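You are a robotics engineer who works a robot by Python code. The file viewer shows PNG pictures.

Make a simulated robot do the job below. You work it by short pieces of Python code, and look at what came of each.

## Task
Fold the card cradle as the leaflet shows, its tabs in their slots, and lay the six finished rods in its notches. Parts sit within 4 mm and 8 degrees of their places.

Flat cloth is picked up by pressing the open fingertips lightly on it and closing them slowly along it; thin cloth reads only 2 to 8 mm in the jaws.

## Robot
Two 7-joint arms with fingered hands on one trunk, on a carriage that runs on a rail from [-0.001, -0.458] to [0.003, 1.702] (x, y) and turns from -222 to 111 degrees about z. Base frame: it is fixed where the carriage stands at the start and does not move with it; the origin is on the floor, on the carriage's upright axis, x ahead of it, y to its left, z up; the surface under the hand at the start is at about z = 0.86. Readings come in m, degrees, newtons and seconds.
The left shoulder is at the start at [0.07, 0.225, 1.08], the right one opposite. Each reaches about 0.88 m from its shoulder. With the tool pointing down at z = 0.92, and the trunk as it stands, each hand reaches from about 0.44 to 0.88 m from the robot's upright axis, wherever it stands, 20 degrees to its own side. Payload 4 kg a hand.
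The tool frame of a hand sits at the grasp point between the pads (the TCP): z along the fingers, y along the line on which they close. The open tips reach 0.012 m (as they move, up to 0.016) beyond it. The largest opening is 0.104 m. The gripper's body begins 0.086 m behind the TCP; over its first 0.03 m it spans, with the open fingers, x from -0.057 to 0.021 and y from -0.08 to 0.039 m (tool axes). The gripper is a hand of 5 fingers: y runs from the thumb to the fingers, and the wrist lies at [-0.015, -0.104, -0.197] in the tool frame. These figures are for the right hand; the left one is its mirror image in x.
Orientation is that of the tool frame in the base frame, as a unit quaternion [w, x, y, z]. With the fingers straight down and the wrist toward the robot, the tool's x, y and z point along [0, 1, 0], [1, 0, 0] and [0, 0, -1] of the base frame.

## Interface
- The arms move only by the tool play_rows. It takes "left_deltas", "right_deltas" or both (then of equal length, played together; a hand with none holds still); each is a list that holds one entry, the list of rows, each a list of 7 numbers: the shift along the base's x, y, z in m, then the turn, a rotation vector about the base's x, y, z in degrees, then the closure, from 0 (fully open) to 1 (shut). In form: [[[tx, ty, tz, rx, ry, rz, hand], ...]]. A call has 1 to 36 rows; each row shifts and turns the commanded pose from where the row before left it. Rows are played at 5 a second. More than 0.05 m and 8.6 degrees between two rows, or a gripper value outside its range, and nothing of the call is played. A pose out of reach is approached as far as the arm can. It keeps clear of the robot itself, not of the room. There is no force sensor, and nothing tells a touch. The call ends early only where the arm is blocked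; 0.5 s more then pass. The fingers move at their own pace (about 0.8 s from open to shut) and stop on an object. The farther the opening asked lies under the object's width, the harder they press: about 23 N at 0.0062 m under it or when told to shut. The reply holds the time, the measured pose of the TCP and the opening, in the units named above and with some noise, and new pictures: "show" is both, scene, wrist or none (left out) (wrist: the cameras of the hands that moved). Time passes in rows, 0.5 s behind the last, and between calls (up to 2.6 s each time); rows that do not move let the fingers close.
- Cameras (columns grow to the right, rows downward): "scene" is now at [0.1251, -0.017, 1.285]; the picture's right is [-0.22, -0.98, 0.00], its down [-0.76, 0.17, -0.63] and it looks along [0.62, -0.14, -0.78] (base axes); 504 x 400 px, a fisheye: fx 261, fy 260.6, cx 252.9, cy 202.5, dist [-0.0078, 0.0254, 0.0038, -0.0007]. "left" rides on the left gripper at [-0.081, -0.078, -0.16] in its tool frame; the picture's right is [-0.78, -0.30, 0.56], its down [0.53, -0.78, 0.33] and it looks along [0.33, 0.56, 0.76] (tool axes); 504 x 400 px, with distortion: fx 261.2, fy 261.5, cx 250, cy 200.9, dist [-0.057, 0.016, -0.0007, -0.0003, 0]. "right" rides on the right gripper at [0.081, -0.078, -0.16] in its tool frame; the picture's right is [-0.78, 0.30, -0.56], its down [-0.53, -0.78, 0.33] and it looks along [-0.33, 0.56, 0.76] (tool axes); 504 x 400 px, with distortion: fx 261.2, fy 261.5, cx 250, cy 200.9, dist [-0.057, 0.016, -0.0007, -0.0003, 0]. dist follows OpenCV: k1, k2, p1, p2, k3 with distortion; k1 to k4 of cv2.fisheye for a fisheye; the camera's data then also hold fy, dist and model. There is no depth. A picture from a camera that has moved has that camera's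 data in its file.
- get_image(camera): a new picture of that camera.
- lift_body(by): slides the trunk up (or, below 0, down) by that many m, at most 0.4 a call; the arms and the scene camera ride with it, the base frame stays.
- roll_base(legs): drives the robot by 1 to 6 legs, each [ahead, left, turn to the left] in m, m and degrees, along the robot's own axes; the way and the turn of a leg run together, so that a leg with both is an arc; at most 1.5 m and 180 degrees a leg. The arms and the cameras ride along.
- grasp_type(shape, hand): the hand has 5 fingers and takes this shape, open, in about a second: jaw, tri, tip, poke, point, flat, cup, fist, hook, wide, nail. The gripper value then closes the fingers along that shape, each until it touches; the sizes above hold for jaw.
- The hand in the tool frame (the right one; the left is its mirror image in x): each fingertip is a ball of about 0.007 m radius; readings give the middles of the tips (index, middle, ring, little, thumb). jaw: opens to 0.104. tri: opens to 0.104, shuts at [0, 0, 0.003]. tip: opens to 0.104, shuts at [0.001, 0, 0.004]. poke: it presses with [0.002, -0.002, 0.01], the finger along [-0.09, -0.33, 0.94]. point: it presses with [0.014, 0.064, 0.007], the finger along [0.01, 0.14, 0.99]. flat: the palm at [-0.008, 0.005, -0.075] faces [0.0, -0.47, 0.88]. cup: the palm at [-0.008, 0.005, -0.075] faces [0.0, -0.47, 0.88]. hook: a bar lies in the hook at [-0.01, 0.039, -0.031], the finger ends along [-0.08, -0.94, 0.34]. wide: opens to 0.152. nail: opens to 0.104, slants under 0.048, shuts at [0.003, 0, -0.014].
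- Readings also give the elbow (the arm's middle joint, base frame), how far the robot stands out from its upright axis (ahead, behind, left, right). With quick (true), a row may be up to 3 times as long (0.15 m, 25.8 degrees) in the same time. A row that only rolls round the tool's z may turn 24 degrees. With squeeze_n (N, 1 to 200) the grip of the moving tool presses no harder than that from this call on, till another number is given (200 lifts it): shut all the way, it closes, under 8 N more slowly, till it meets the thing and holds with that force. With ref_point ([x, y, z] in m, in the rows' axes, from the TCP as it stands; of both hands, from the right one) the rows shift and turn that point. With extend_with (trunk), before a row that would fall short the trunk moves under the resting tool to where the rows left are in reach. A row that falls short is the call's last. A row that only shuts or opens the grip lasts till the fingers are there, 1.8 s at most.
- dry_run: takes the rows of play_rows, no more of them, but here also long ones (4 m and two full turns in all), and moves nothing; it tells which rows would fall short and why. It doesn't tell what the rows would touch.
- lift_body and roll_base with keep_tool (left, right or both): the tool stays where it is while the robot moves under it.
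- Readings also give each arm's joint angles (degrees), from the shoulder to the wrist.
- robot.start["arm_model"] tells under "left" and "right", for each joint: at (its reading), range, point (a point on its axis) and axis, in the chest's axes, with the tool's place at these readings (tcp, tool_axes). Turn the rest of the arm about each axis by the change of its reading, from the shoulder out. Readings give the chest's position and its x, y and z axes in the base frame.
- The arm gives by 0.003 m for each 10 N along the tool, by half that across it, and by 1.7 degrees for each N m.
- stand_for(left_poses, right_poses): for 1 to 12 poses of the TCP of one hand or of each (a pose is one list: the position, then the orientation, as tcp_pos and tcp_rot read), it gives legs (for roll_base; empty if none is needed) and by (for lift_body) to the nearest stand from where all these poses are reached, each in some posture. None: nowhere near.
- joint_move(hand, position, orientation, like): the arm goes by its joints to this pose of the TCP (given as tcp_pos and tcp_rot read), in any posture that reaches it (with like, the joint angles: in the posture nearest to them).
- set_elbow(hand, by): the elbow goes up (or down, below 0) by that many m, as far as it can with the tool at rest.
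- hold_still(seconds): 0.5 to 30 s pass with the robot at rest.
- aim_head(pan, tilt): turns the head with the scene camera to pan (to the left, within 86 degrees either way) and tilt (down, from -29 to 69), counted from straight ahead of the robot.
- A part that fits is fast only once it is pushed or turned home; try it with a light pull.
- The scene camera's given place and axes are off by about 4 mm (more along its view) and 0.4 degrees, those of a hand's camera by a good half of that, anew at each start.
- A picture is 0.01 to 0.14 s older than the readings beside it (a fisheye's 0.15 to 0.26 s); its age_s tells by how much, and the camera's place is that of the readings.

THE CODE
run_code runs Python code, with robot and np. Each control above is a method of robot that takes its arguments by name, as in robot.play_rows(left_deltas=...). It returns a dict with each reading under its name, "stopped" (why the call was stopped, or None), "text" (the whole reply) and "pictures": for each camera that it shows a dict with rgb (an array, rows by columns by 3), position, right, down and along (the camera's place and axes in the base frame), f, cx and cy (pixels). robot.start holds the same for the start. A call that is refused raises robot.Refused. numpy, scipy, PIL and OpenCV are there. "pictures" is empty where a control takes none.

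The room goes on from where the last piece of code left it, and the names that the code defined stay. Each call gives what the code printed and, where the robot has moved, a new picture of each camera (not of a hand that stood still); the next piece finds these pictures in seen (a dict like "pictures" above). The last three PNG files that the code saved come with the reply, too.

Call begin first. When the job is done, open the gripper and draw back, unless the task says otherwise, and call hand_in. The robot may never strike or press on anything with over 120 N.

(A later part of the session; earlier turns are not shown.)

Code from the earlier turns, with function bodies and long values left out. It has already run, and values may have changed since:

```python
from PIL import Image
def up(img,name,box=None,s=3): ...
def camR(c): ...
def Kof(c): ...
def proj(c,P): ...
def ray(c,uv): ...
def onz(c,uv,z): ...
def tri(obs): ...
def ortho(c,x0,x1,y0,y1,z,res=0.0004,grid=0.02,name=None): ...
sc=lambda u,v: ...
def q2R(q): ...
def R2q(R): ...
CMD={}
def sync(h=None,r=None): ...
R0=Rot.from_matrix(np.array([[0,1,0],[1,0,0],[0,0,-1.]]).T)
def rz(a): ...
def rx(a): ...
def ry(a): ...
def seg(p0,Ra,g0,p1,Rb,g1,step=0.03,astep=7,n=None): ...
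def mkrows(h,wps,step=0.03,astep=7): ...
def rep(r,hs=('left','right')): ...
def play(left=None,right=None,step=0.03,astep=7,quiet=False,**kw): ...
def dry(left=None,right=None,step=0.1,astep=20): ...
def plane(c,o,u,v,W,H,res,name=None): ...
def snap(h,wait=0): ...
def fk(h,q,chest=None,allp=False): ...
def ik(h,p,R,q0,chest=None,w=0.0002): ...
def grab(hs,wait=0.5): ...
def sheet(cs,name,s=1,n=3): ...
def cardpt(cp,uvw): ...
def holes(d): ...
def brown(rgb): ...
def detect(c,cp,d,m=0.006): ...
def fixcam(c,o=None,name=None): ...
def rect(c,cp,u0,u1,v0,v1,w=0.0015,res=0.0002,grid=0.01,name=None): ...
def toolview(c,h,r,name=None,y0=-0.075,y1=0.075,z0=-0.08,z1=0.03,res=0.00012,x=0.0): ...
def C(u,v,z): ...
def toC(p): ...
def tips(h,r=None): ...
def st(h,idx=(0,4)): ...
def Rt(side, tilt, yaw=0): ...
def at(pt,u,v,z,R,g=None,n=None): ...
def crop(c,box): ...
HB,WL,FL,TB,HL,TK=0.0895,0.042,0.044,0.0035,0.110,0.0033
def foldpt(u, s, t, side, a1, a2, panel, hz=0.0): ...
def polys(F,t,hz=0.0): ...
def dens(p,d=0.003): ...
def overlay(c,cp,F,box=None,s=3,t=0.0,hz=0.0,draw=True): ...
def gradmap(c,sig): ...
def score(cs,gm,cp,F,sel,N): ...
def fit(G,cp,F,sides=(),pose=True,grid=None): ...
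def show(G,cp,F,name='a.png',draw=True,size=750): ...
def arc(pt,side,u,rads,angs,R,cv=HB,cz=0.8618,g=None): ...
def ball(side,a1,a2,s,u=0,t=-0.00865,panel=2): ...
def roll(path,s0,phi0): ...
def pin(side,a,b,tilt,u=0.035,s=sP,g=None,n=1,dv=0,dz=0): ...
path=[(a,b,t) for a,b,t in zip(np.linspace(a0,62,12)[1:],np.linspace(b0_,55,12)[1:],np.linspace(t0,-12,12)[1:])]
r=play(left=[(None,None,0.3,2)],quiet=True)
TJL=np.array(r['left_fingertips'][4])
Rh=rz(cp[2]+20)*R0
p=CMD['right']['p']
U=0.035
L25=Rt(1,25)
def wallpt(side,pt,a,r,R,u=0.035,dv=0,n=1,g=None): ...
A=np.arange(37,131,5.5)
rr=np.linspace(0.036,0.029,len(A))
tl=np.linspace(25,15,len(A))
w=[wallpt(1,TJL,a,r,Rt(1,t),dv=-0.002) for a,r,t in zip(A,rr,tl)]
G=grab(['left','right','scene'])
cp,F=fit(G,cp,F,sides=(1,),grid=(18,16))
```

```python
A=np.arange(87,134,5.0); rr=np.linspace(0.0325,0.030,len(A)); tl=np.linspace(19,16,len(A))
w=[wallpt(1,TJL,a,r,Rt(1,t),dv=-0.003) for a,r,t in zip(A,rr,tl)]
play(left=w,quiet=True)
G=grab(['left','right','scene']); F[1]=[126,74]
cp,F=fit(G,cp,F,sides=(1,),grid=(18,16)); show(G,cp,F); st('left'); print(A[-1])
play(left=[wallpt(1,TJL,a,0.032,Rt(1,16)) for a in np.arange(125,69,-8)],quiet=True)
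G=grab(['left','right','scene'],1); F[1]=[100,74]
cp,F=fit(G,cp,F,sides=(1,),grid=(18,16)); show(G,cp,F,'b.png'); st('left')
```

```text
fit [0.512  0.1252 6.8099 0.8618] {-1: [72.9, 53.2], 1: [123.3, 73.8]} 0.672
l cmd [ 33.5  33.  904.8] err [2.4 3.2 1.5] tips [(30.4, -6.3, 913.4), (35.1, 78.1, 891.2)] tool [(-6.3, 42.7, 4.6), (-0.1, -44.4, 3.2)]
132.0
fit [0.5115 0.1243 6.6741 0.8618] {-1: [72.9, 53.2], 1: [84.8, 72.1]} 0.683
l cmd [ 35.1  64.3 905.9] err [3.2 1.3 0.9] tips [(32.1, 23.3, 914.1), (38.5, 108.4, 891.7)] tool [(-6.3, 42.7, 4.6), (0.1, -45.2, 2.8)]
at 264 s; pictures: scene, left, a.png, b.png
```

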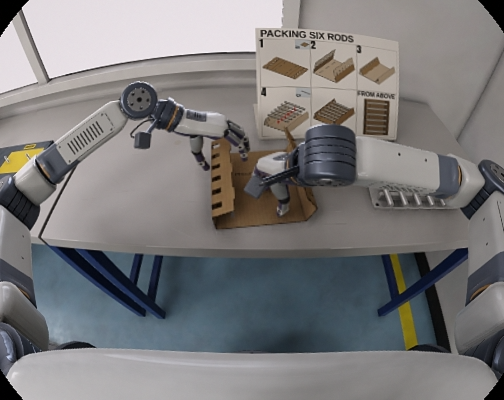

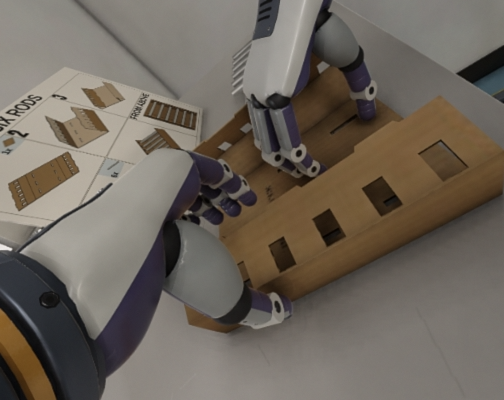

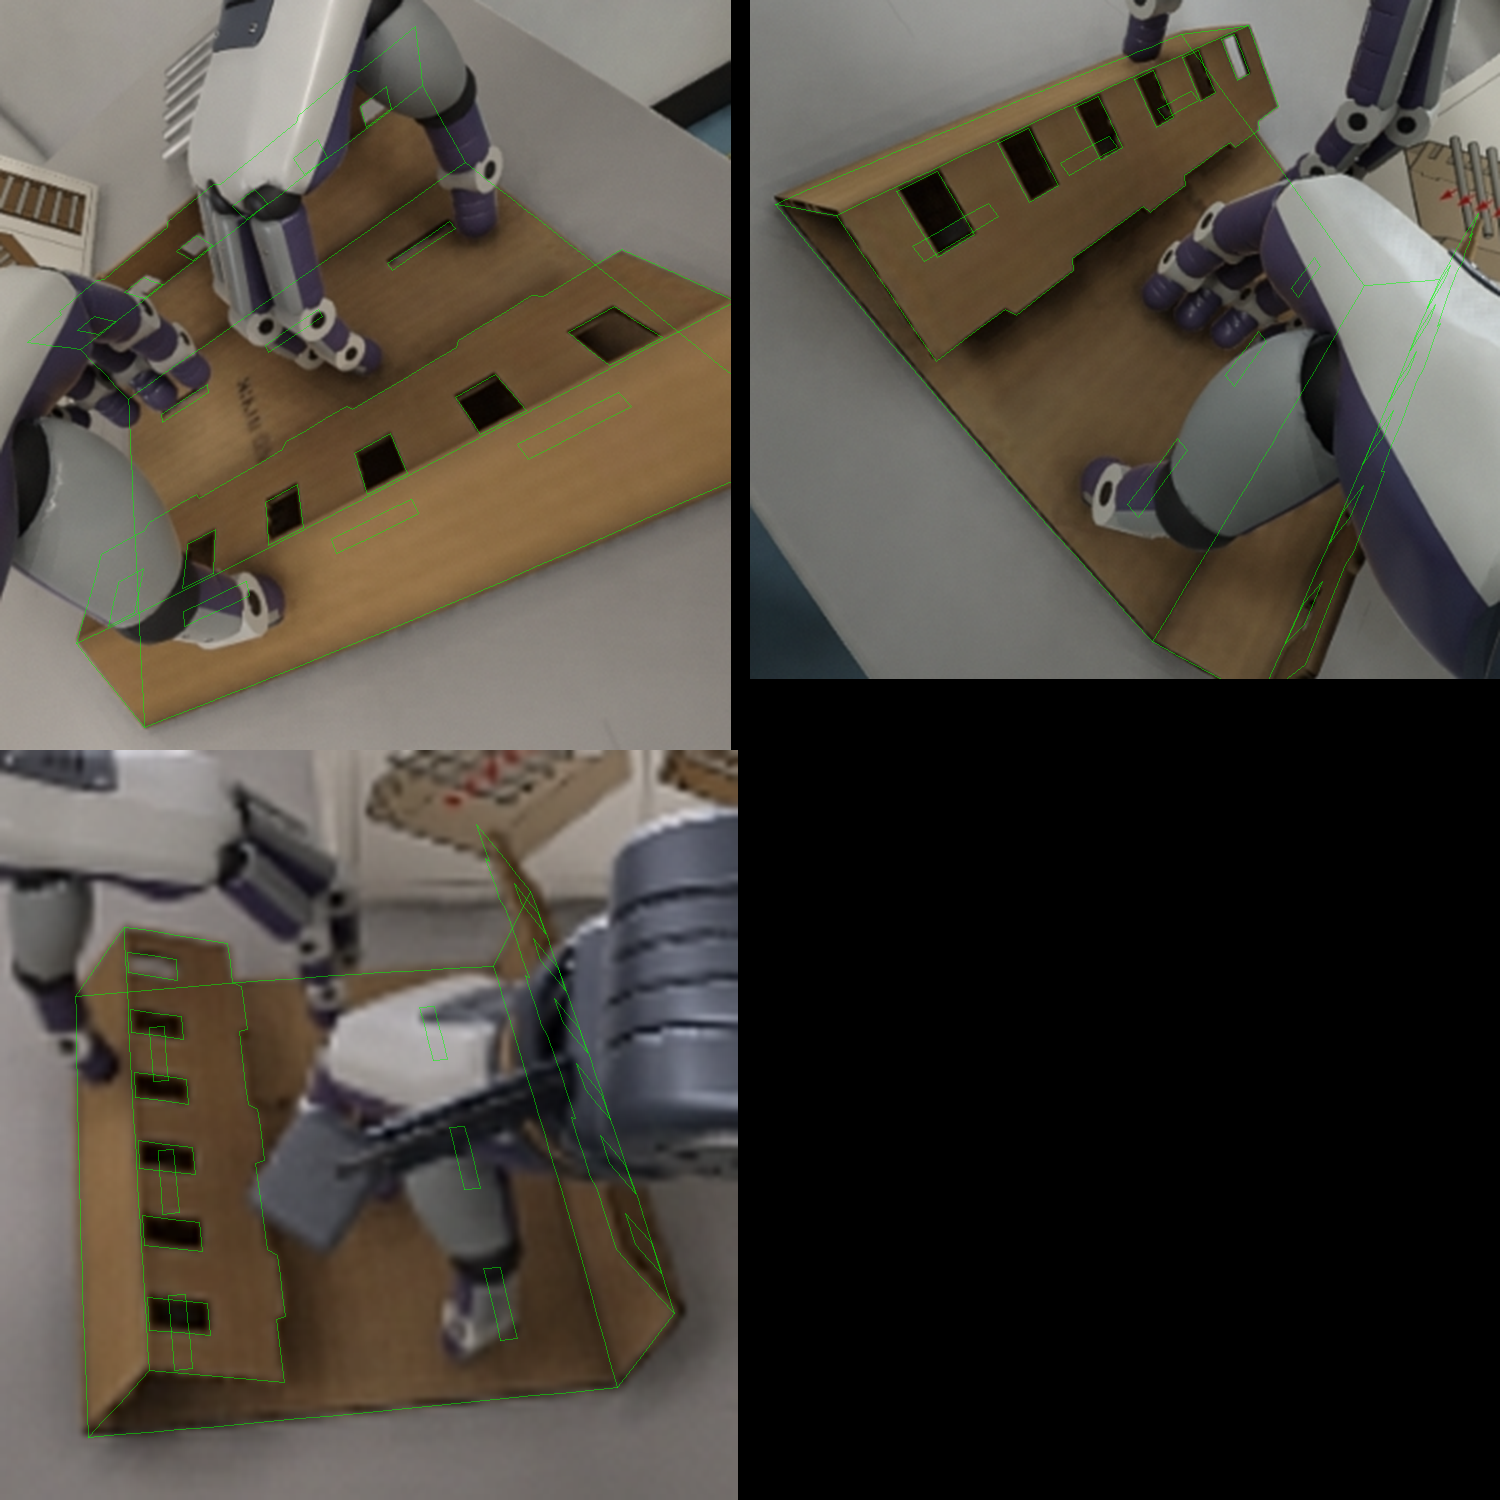

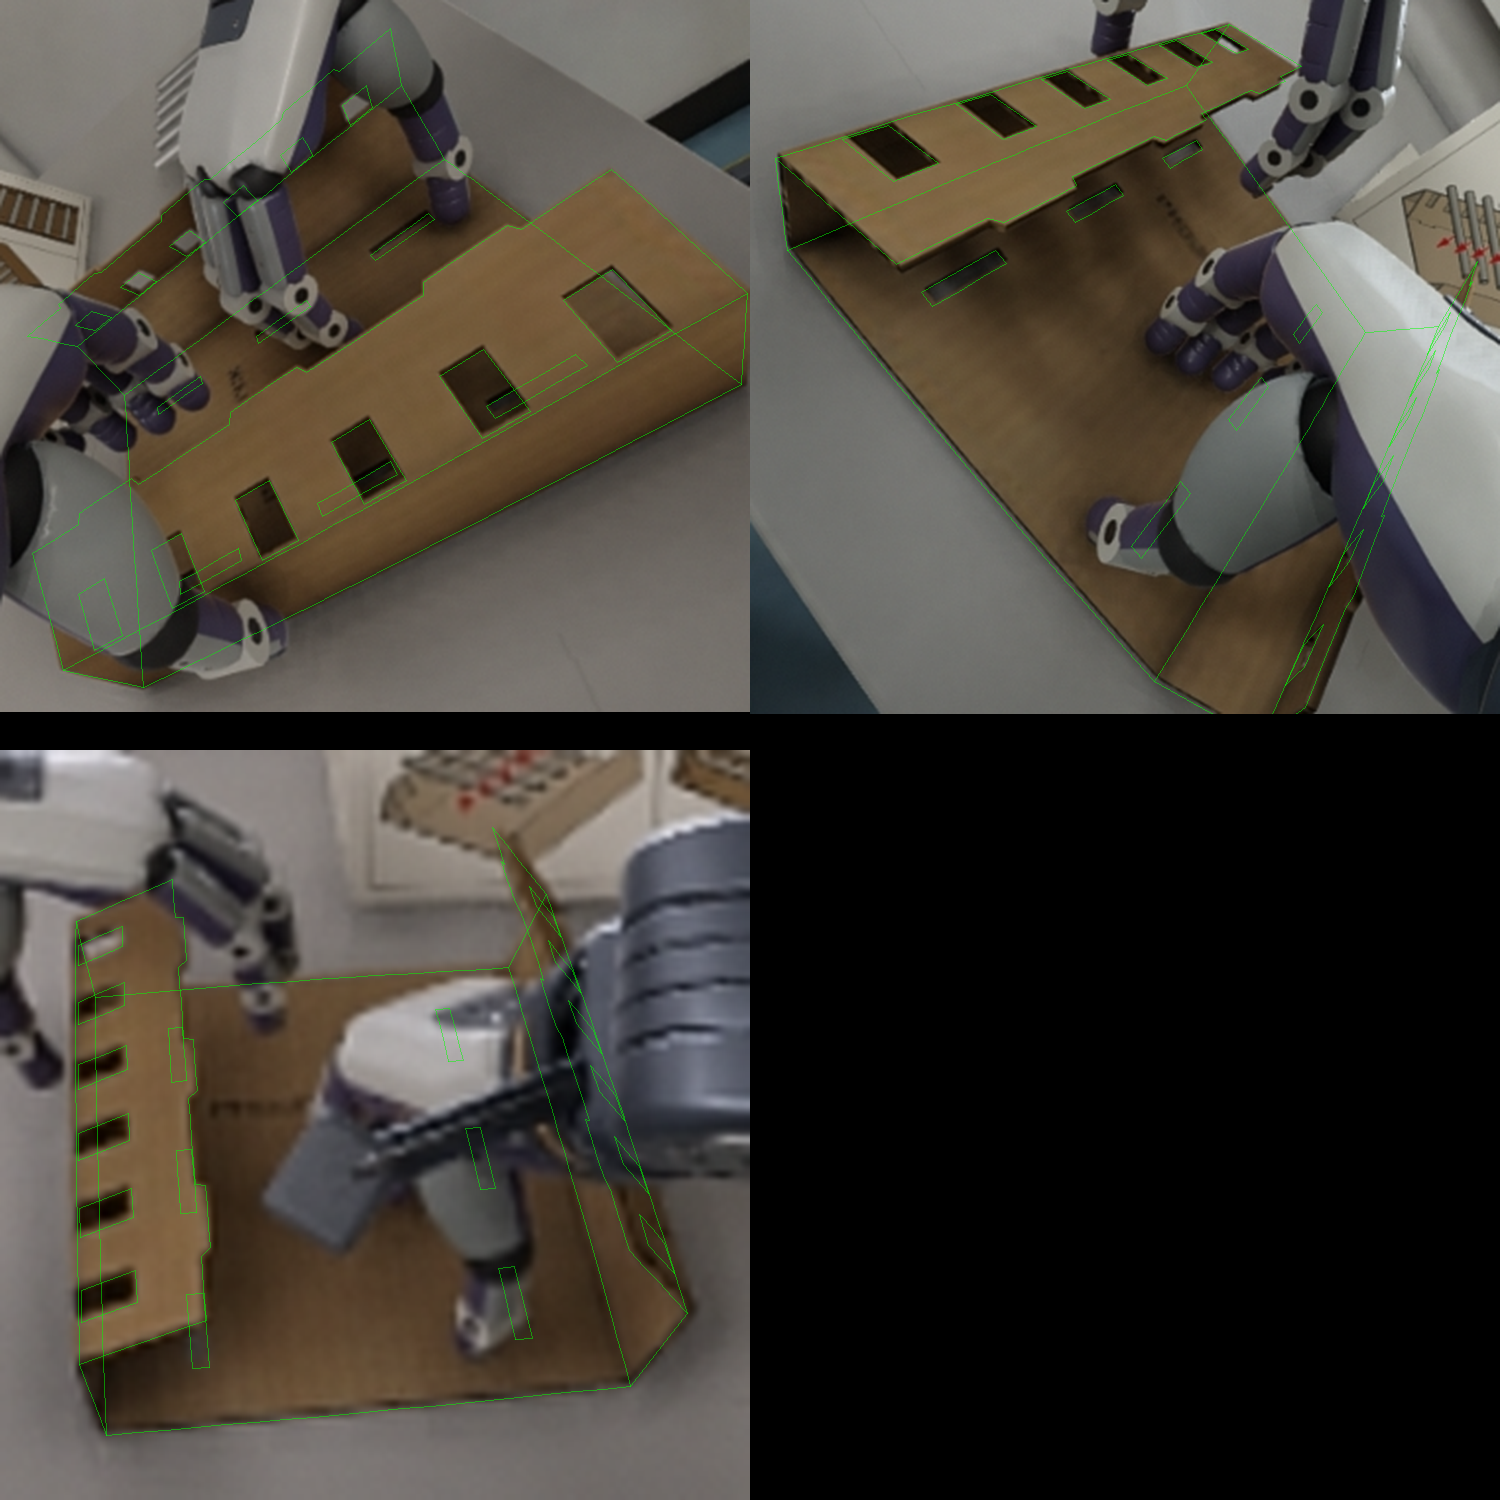

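```python
st('right',(0,1,4))
A=np.arange(85,153,6.0); rr=np.linspace(0.036,0.031,len(A)); tl=np.linspace(16,8,len(A))
w=[wallpt(1,TJL,75,0.036,Rt(1,16))]+[wallpt(1,TJL,a,r,Rt(1,t),dv=-0.003*min(1,(a-79)/20)) for a,r,t in zip(A,rr,tl)]
play(left=w,quiet=True)
G=grab(['left','right','scene']); F[1]=[142,64]
cp,F=fit(G,cp,F,sides=(1,),grid=(12,16)); show(G,cp,F); st('left'); print(A[-1])
```

```text
r cmd [-56.4 -24.7 866. ] err [-0.3  2.1  8.6] tips [(-25.7, -2.9, 870.5), (-20.0, -19.5, 871.2), (-90.9, -36.4, 870.6)] tool [(6.8, 36.1, 4.4), (-10.7, 35.3, 3.7), (0.0, -36.8, 3.7)]
fit [0.513  0.1244 5.7475 0.8618] {-1: [72.9, 53.2], 1: [139.2, 68.8]} 0.659
l cmd [ 32.9  20.8 893.3] err [2.6 4.7 3.1] tips [(29.7, -17.5, 897.4), (35.3, 69.6, 887.8)] tool [(-6.3, 42.7, 4.6), (0.3, -44.8, 2.8)]
151.0
at 268 s; pictures: scene, left, a.png
```

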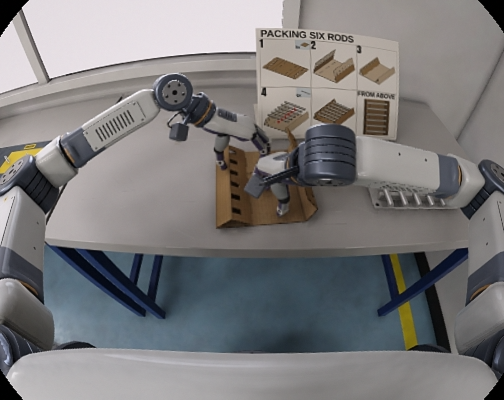

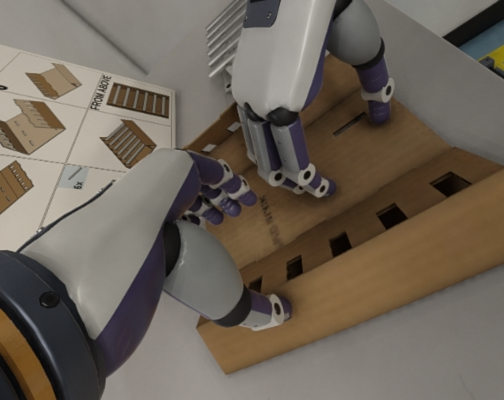

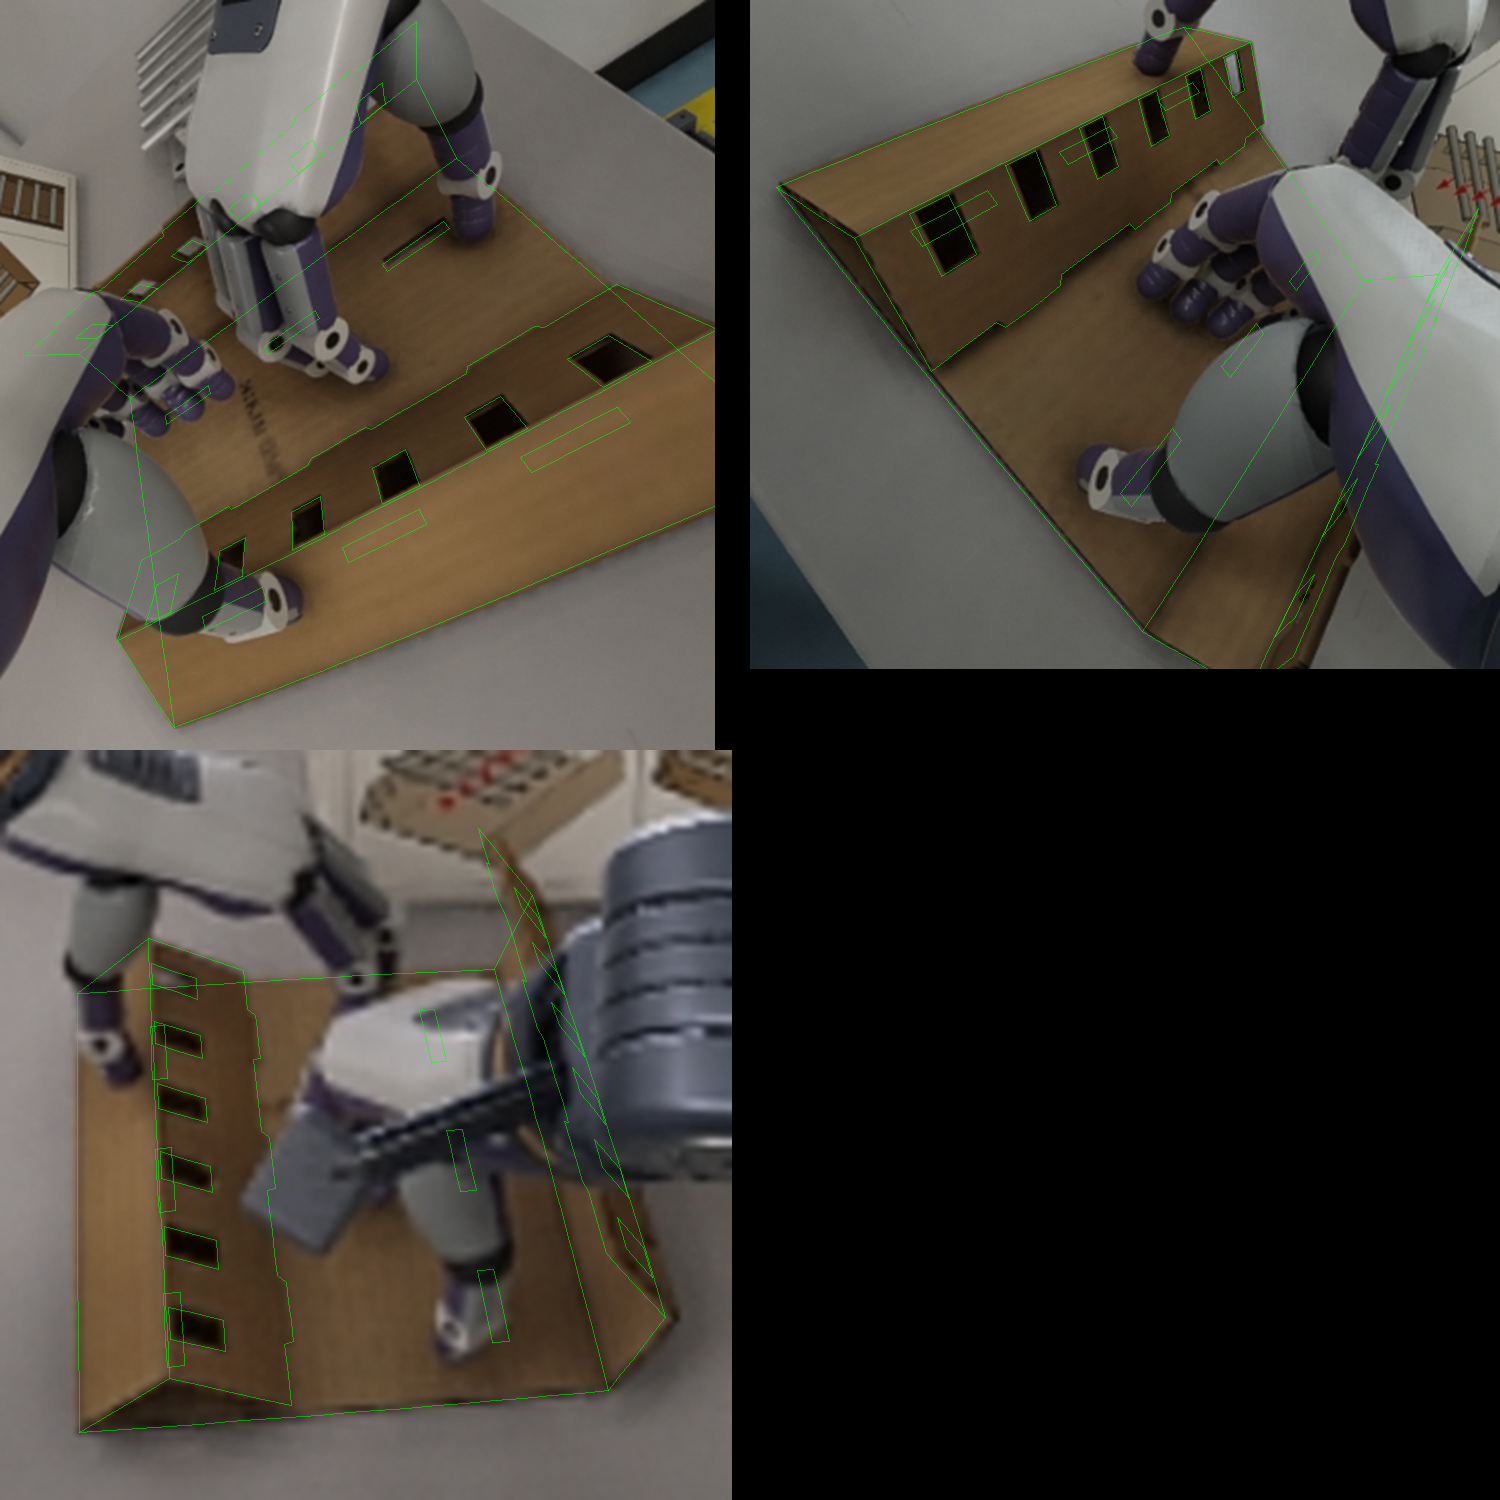

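```python
p=CMD['left']['p']
play(left=[(p+rz(cp[2]).apply([0,-0.002,-0.005]),None,None,3)],quiet=True)
G=grab(['left','right','scene'],2); F[1]=[146,60]
cp,F=fit(G,cp,F,sides=(1,),grid=(6,12)); st('left')
play(left=[wallpt(1,TJL,a,0.033,Rt(1,10)) for a in np.arange(148,80,-8)],quiet=True)
G=grab(['left','right','scene'],1); F[1]=[100,70]
cp,F=fit(G,cp,F,sides=(1,),grid=(18,16)); show(G,cp,F,'b.png'); st('left')
```

```text
fit [0.5118 0.1213 4.1639 0.8618] {-1: [72.9, 53.2], 1: [138.5, 69.9]} 0.638
l cmd [ 33.8  22.8 888.3] err [4.6 5.5 7.1] tips [(33.8, -14.9, 896.1), (37.3, 70.8, 886.8)] tool [(-6.3, 42.7, 4.6), (0.6, -43.3, 3.2)]
fit [0.5126 0.1196 3.1995 0.8618] {-1: [72.9, 53.2], 1: [106.9, 70.6]} 0.643
l cmd [ 32.9  60.8 904.1] err [ 1.8  0.4 -0.7] tips [(29.1, 18.2, 906.2), (33.8, 103.8, 893.3)] tool [(-6.3, 42.7, 4.6), (-0.4, -43.8, 2.6)]
at 274 s; pictures: scene, left, b.png
```

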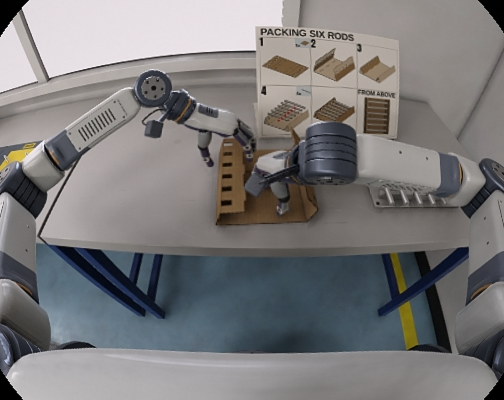

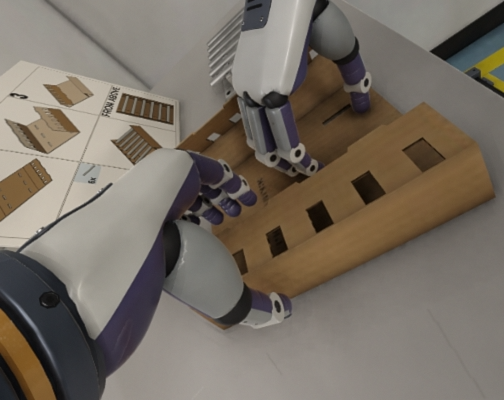

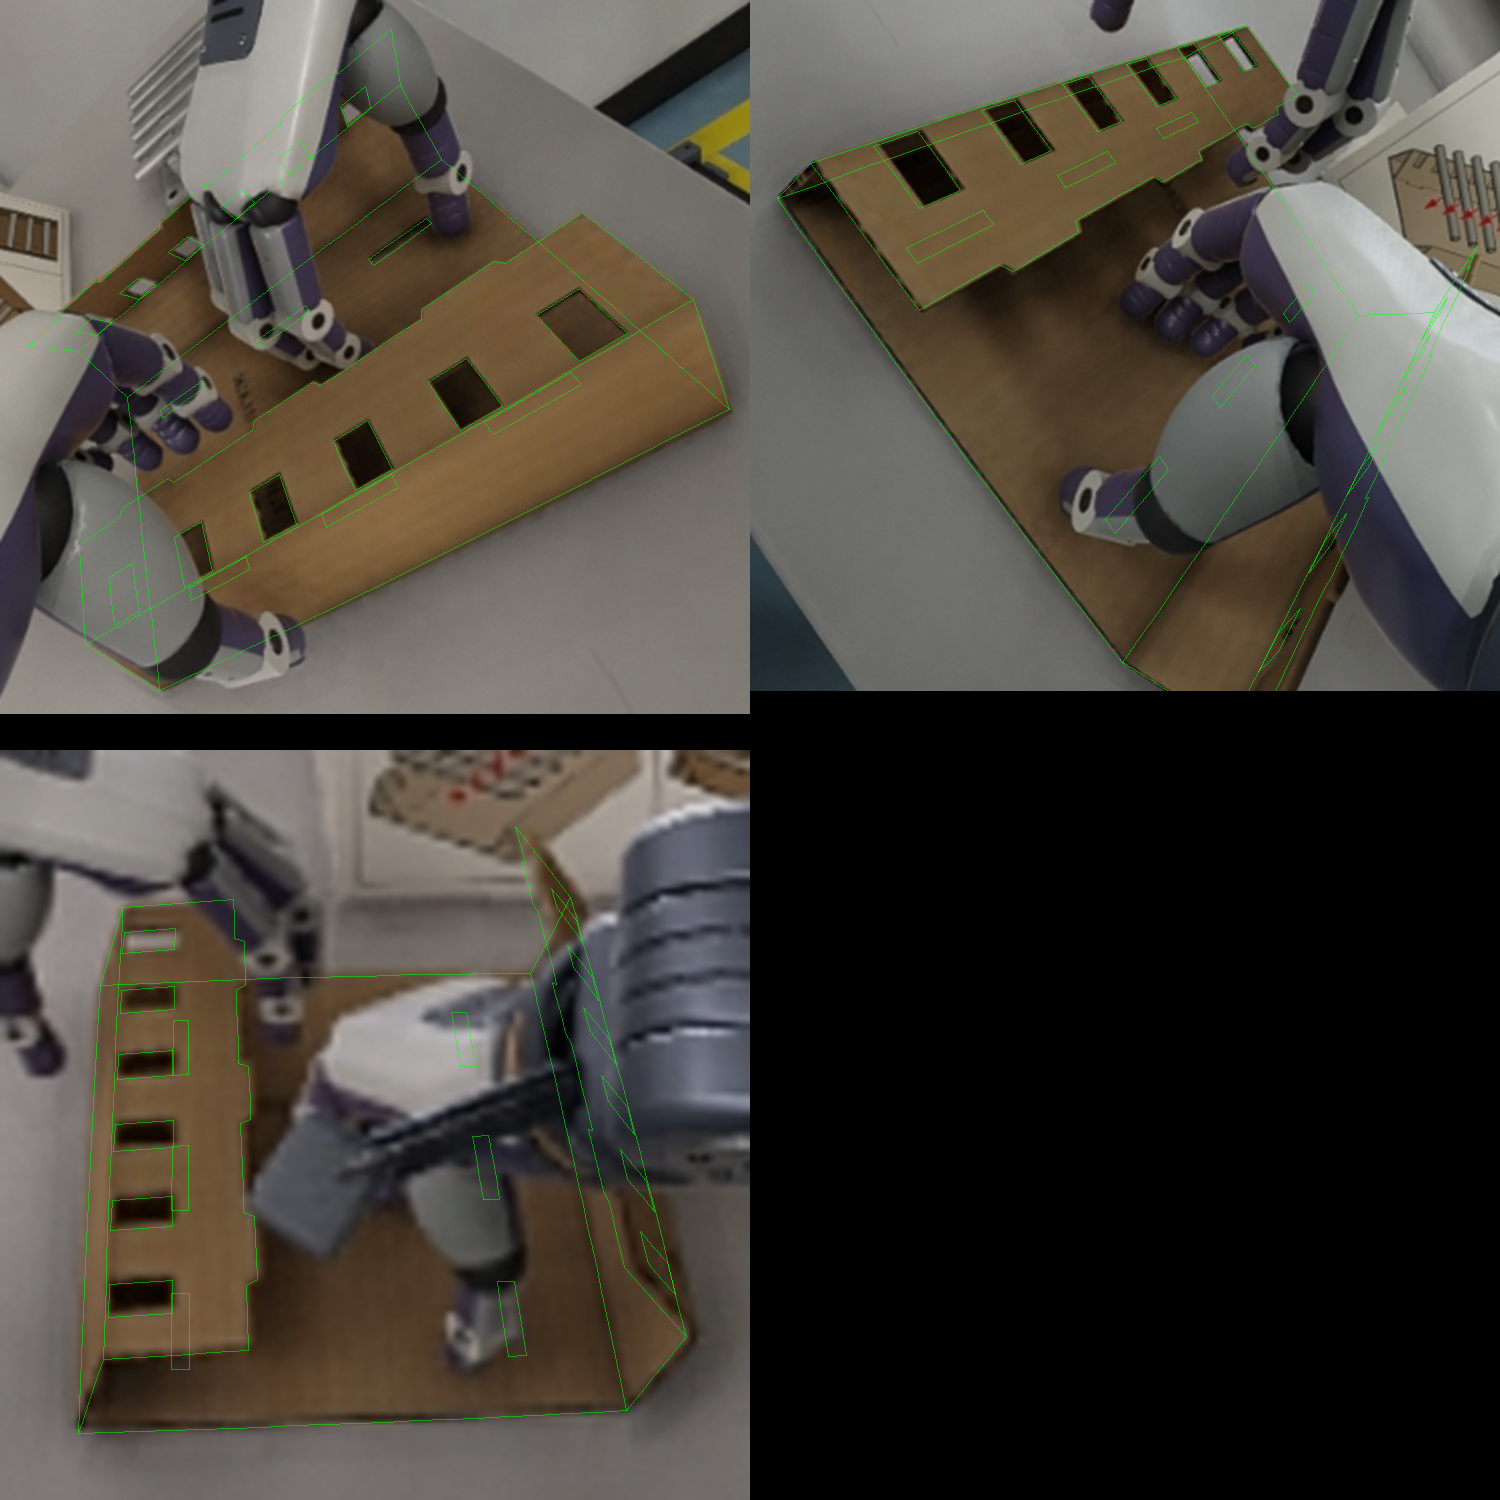

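```python
p=CMD['left']['p']
play(left=[(p+rz(cp[2]).apply([0,0.0,0.035]),None,None,3)],quiet=True)
r=play(left=[(None,Rt(1,20),0.5,3),(None,None,0.5,2)],quiet=True); print(r['left_fingertips'])
FL_=np.mean(np.array(r['left_fingertips'][:2]),0); FL_[0]=0.0; print(FL_)
def fing(side,pt,a,b,s,tilt,u=0.035,dv=0,dz=0,n=1,g=None):
    u_,v,z=ball(side,a,b,s,u); return at(pt,u_,v+dv,z+dz,Rt(side,tilt),g,n)
a0,b0_=F[1]
play(left=[fing(1,FL_,a0,b0_,0.038,20,dz=0.02,n=3),fing(1,FL_,a0,b0_,0.038,20,dz=0.002,n=3)],quiet=True); st('left',(0,1,4))
B=np.linspace(b0_,113,9)[1:]; ss=np.linspace(0.038,0.0345,9)[1:]; tl=np.linspace(20,6,9)[1:]
play(left=[fing(1,FL_,108,b,s,t) for b,s,t in zip(B,ss,tl)],quiet=True)
G=grab(['left','right','scene']); F[1]=[108,110]
cp,F=fit(G,cp,F,sides=(1,),grid=(15,20)); show(G,cp,F); st('left',(0,1,4))
```

```text
[[-0.0057, 0.0325, 0.0043], [0.0112, 0.0314, 0.0036], [0.0274, 0.0335, 0.0007], [0.042, 0.0359, -0.0116], [0.0001, -0.0332, 0.0029]]
[0.     0.0319 0.004 ]
l cmd [ 35.   71.1 907.1] err [ 3.1  0.3 -1.1] tips [(32.2, 39.0, 913.5), (49.6, 39.0, 913.8), (38.1, 102.0, 891.9)] tool [(-5.9, 33.1, 3.9), (11.5, 33.2, 3.7), (-0.1, -33.5, 2.9)]
fit [0.5125 0.1192 3.0206 0.8618] {-1: [72.9, 53.2], 1: [113.5, 103.7]} 0.659
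l cmd [ 34.9  77.5 886.2] err [ 4.1 -0.4 -0.5] tips [(33.3, 42.7, 883.8), (50.6, 43.8, 885.6), (38.8, 110.1, 879.3)] tool [(-5.8, 34.0, 5.5), (11.5, 33.2, 3.7), (-0.1, -33.5, 2.9)]
at 281 s; pictures: scene, left, a.png
```

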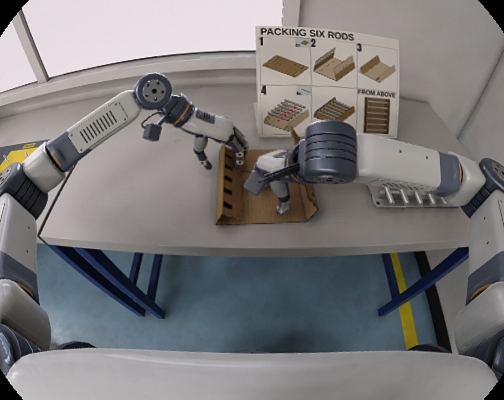

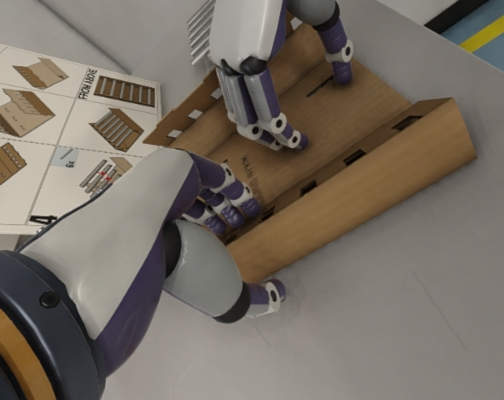

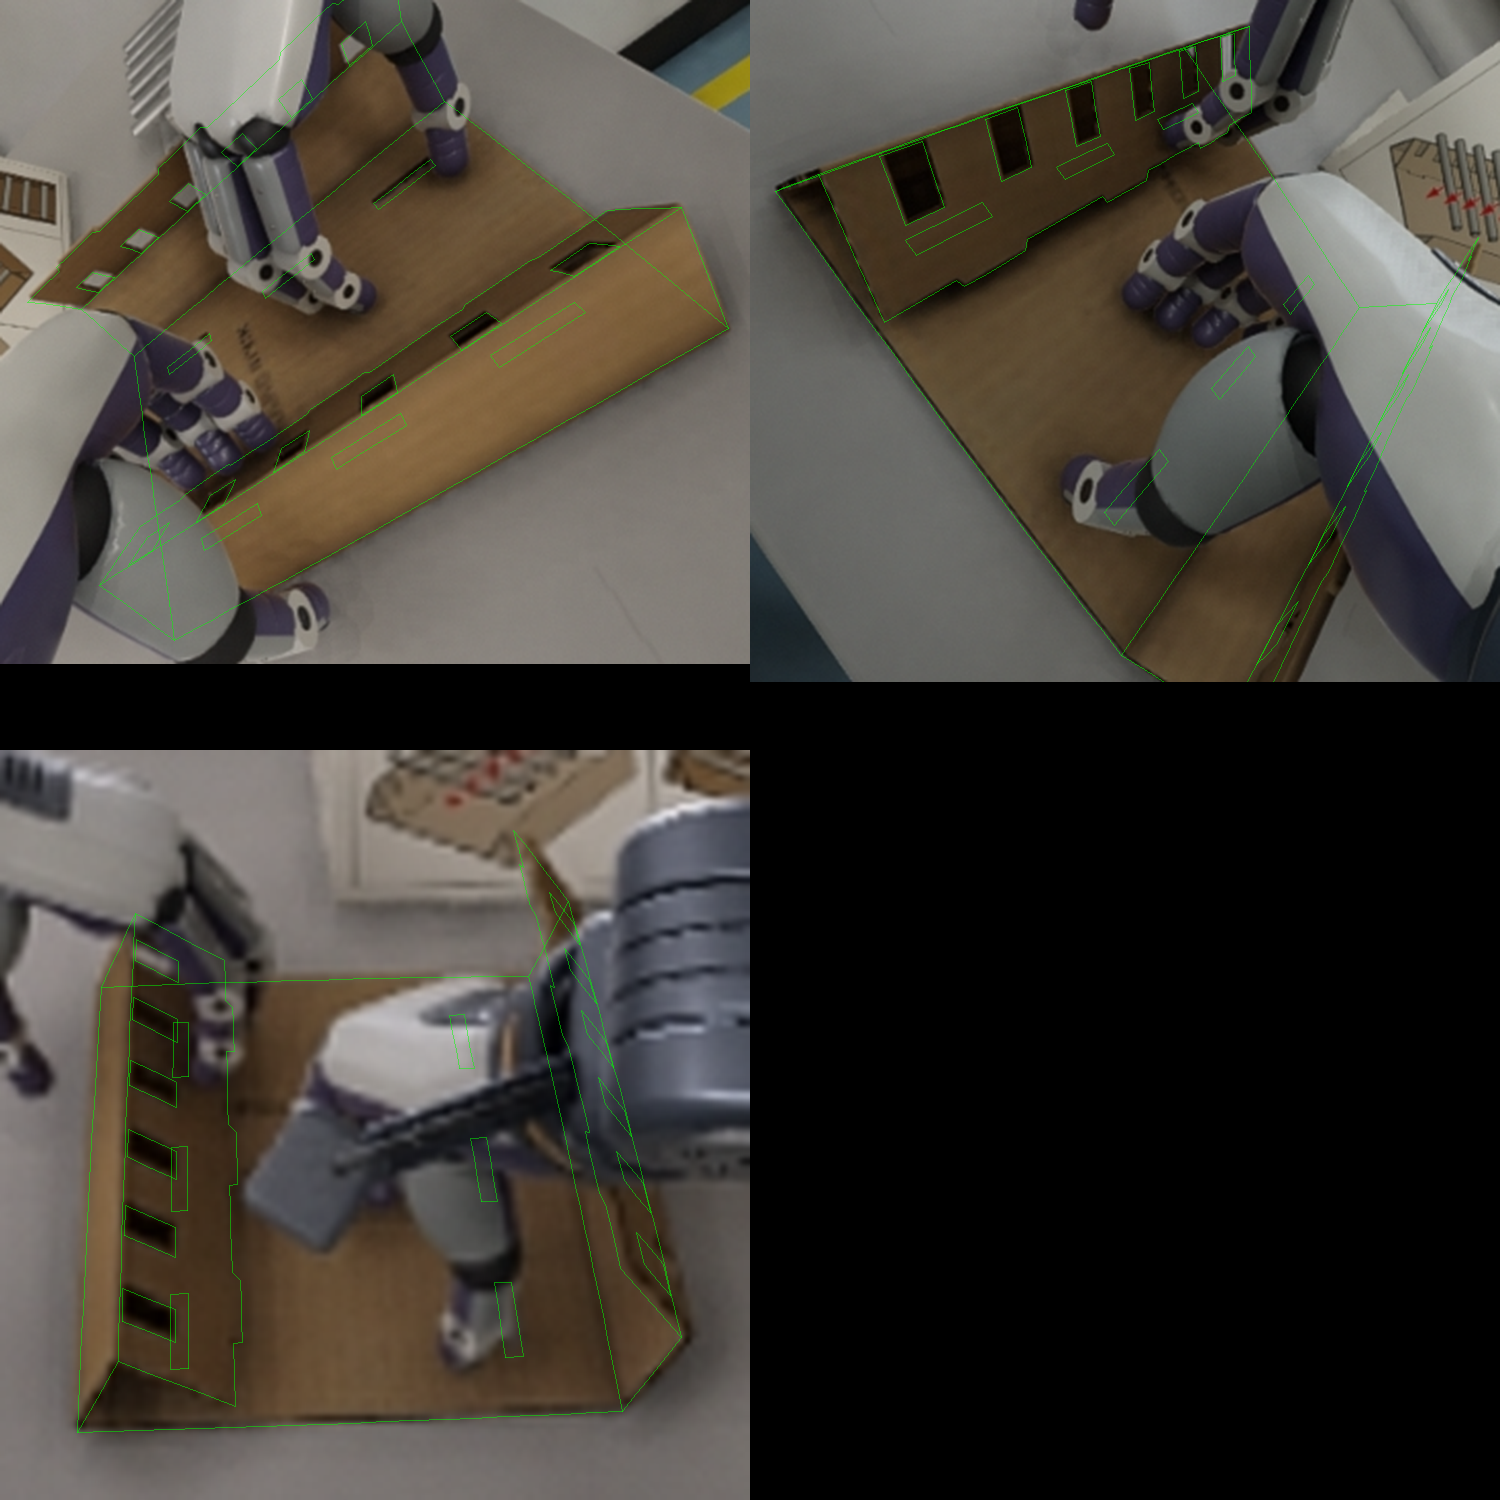

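```python
def ik2(inw,up_,L=FL+TB):
    d=np.hypot(inw,up_); el=np.degrees(np.arctan2(up_,inw))
    A=np.degrees(np.arccos((WL**2+d*d-L*L)/(2*WL*d))); B=np.degrees(np.arccos((WL**2+L*L-d*d)/(2*WL*L)))
    return 180-(A+el),180-B
def tipof(a,b):
    p=foldpt(0,FL+TB,0,1,a,b,2); return round((HB-p[1])*1000,1),round(p[2]*1000,1)
def relflap(h,side,idx=(0,1)):
    t=np.mean([toC(x) for x in tips(h)[list(idx)]],0); a,b=F[side]
    r=foldpt(0,0,0,1,a,b,2); d=np.array([side*t[1]-r[1],t[2]-0.8618-r[2]]); ph=np.radians(a+b)
    return d@[np.cos(ph),np.sin(ph)],d@[-np.sin(ph),np.cos(ph)]
print(tipof(*F[1]),relflap('left',1))
def movetip(h,side,tiplist,ds_per_deg=0.00012,dtilt=0):
    s,t=relflap(h,side); a,b=F[side]; b0=np.array(ball(side,a,b,s,0,t)); p0=CMD[h]['p'].copy(); w=[]
    for tp in tiplist:
        a1,b1=ik2(*tp); s1=s-ds_per_deg*(a1+b1-a-b)
        d=np.array(ball(side,a1,b1,s1,0,t))-b0
        w.append((p0+rz(cp[2]).apply(d),None,None,2)); print(np.round([a1,b1],1),(d*1000).round(1))
    play(**{h:w},quiet=True)
movetip('left',1,[(0.050,0.007),(0.045,0.0055),(0.040,0.0045),(0.036,0.004)])
G=grab(['left','right','scene']); F[1]=[102,128]
cp,F=fit(G,cp,F,sides=(1,),grid=(12,16)); show(G,cp,F); st('left',(0,1,4)); print(tipof(*F[1]),relflap('left',1))
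```

```text
(np.float64(54.6), np.float64(9.8)) (np.float64(0.03295520847253631), np.float64(-0.005394772715675204))
[111.  111.6] [ 0.   3.8 -1.6]
[107.3 119.5] [ 0.   8.1 -2.3]
[103.1 127. ] [ 0.  12.4 -2.6]
[ 99.3 132.7] [ 0.  16.  -2.7]
fit [0.5136 0.1173 2.8352 0.8618] {-1: [72.9, 53.2], 1: [98.9, 130.9]} 0.657
l cmd [ 33.6  95.6 883.5] err [ 2.6 -0.2  0.7] tips [(30.0, 61.8, 883.3), (47.9, 62.1, 884.1), (35.9, 128.4, 877.7)] tool [(-6.4, 33.3, 4.5), (11.5, 33.2, 3.7), (-0.1, -33.5, 2.9)]
(np.float64(37.1), np.float64(5.2)) (np.float64(0.02854916588268817), np.float64(-0.0034958503207430814))
at 284 s; pictures: scene, left, a.png
```

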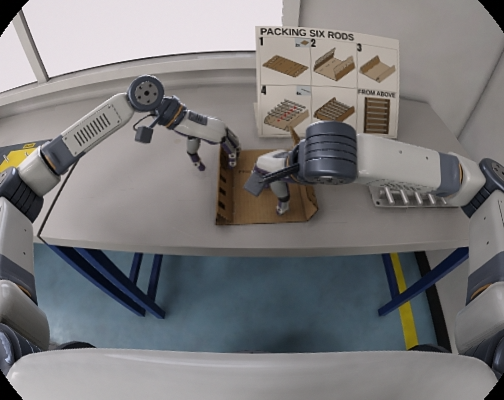

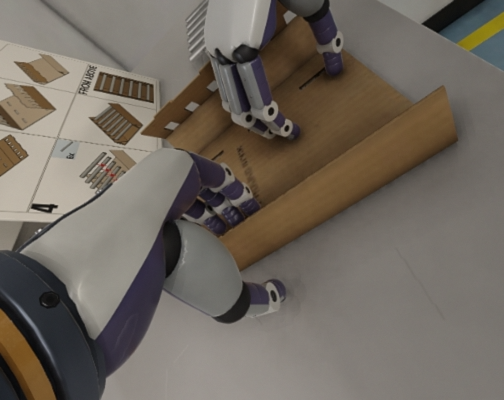

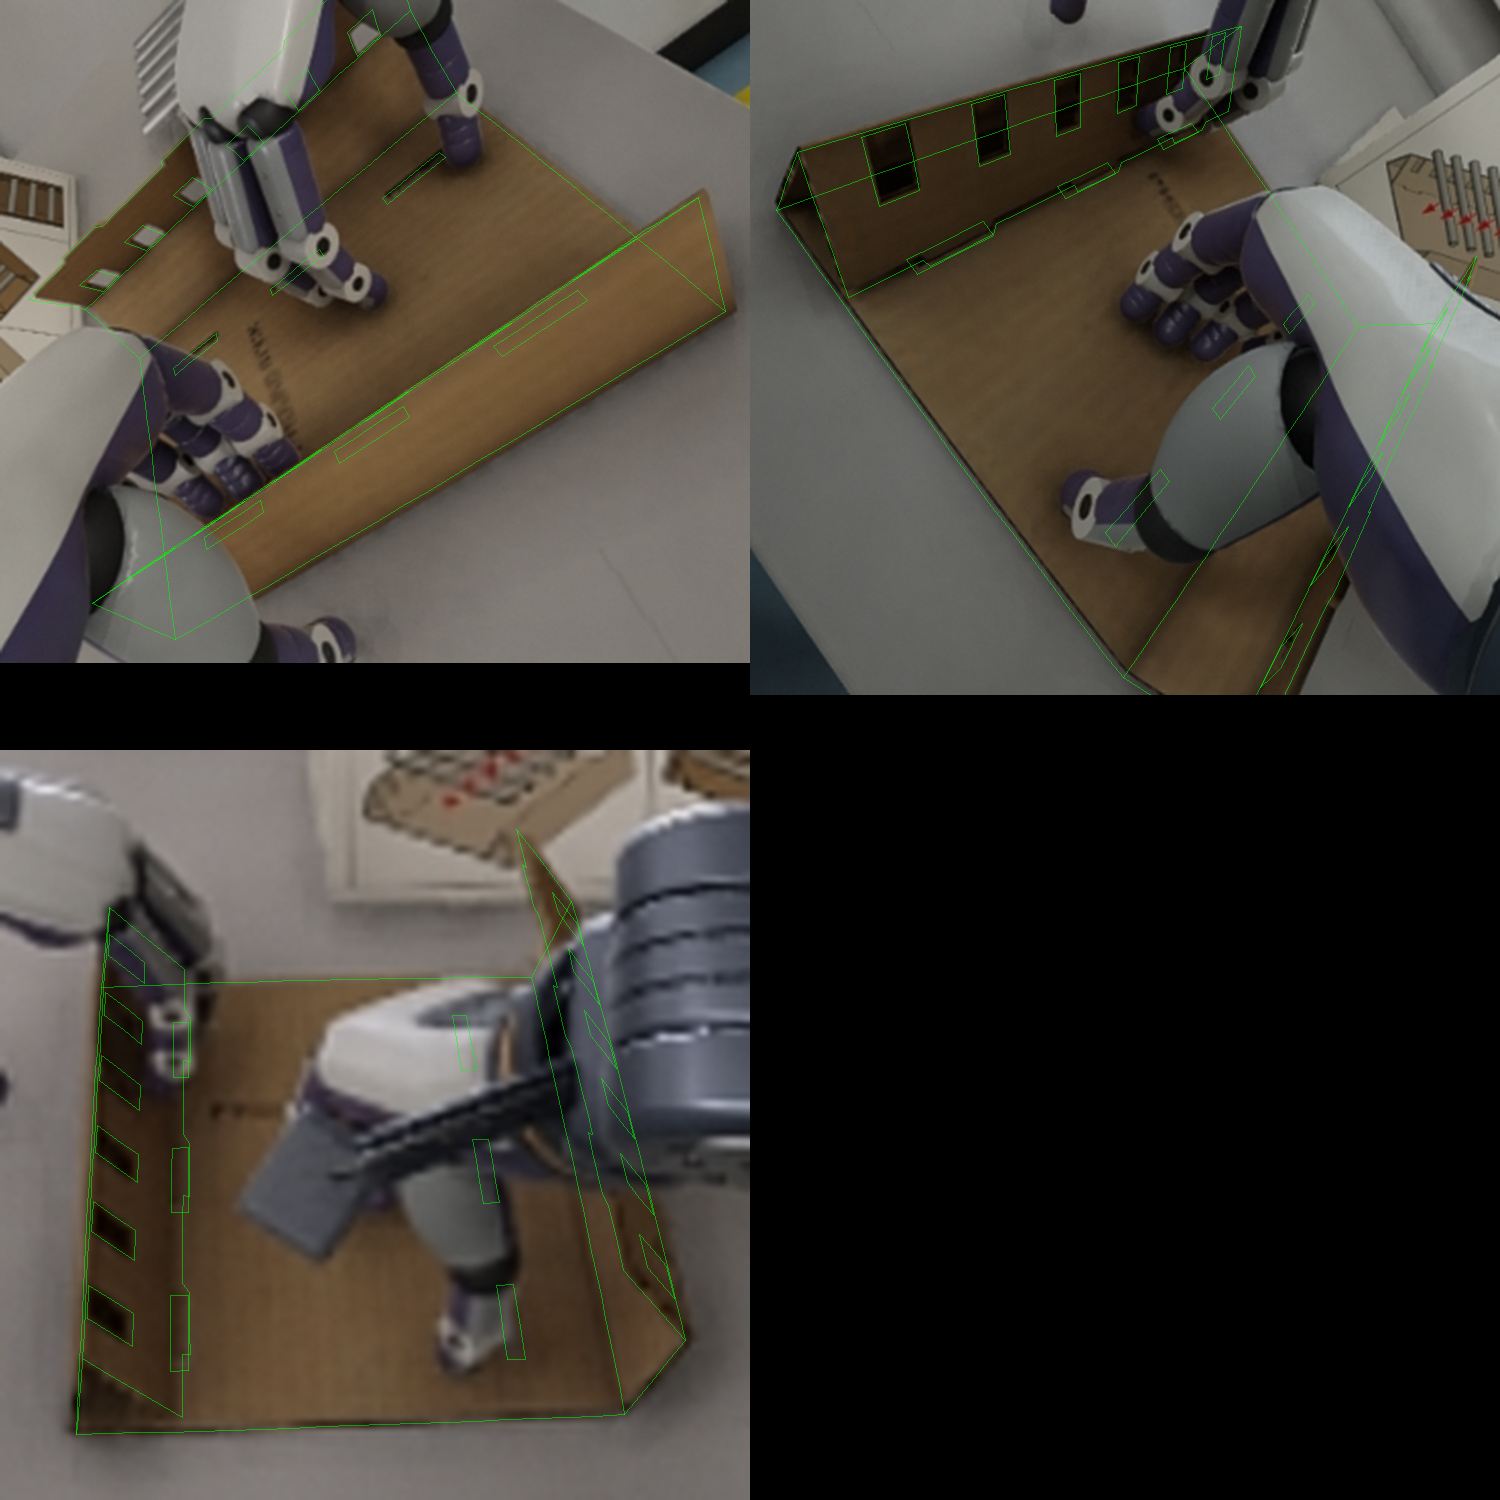

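```python
def zoom(c,box,s=6,gamma=0.6):
    im=Image.fromarray(c['rgb']).crop(box); im=im.resize((int(im.width*s),int(im.height*s)),Image.BICUBIC)
    a=np.asarray(im)/255.; return Image.fromarray((255*a**gamma).astype(np.uint8))
def avgsnap(h,n=4):
    cs=[snap(h) for i in range(n)]; c=dict(cs[-1]); c['rgb']=np.mean([x['rgb'] for x in cs],0).round().astype(np.uint8); c['name']=h; return c
c=avgsnap('right'); zoom(c,(0,20,290,200),5).save('a.png')
```

```text
at 284 s; pictures: a.png
```

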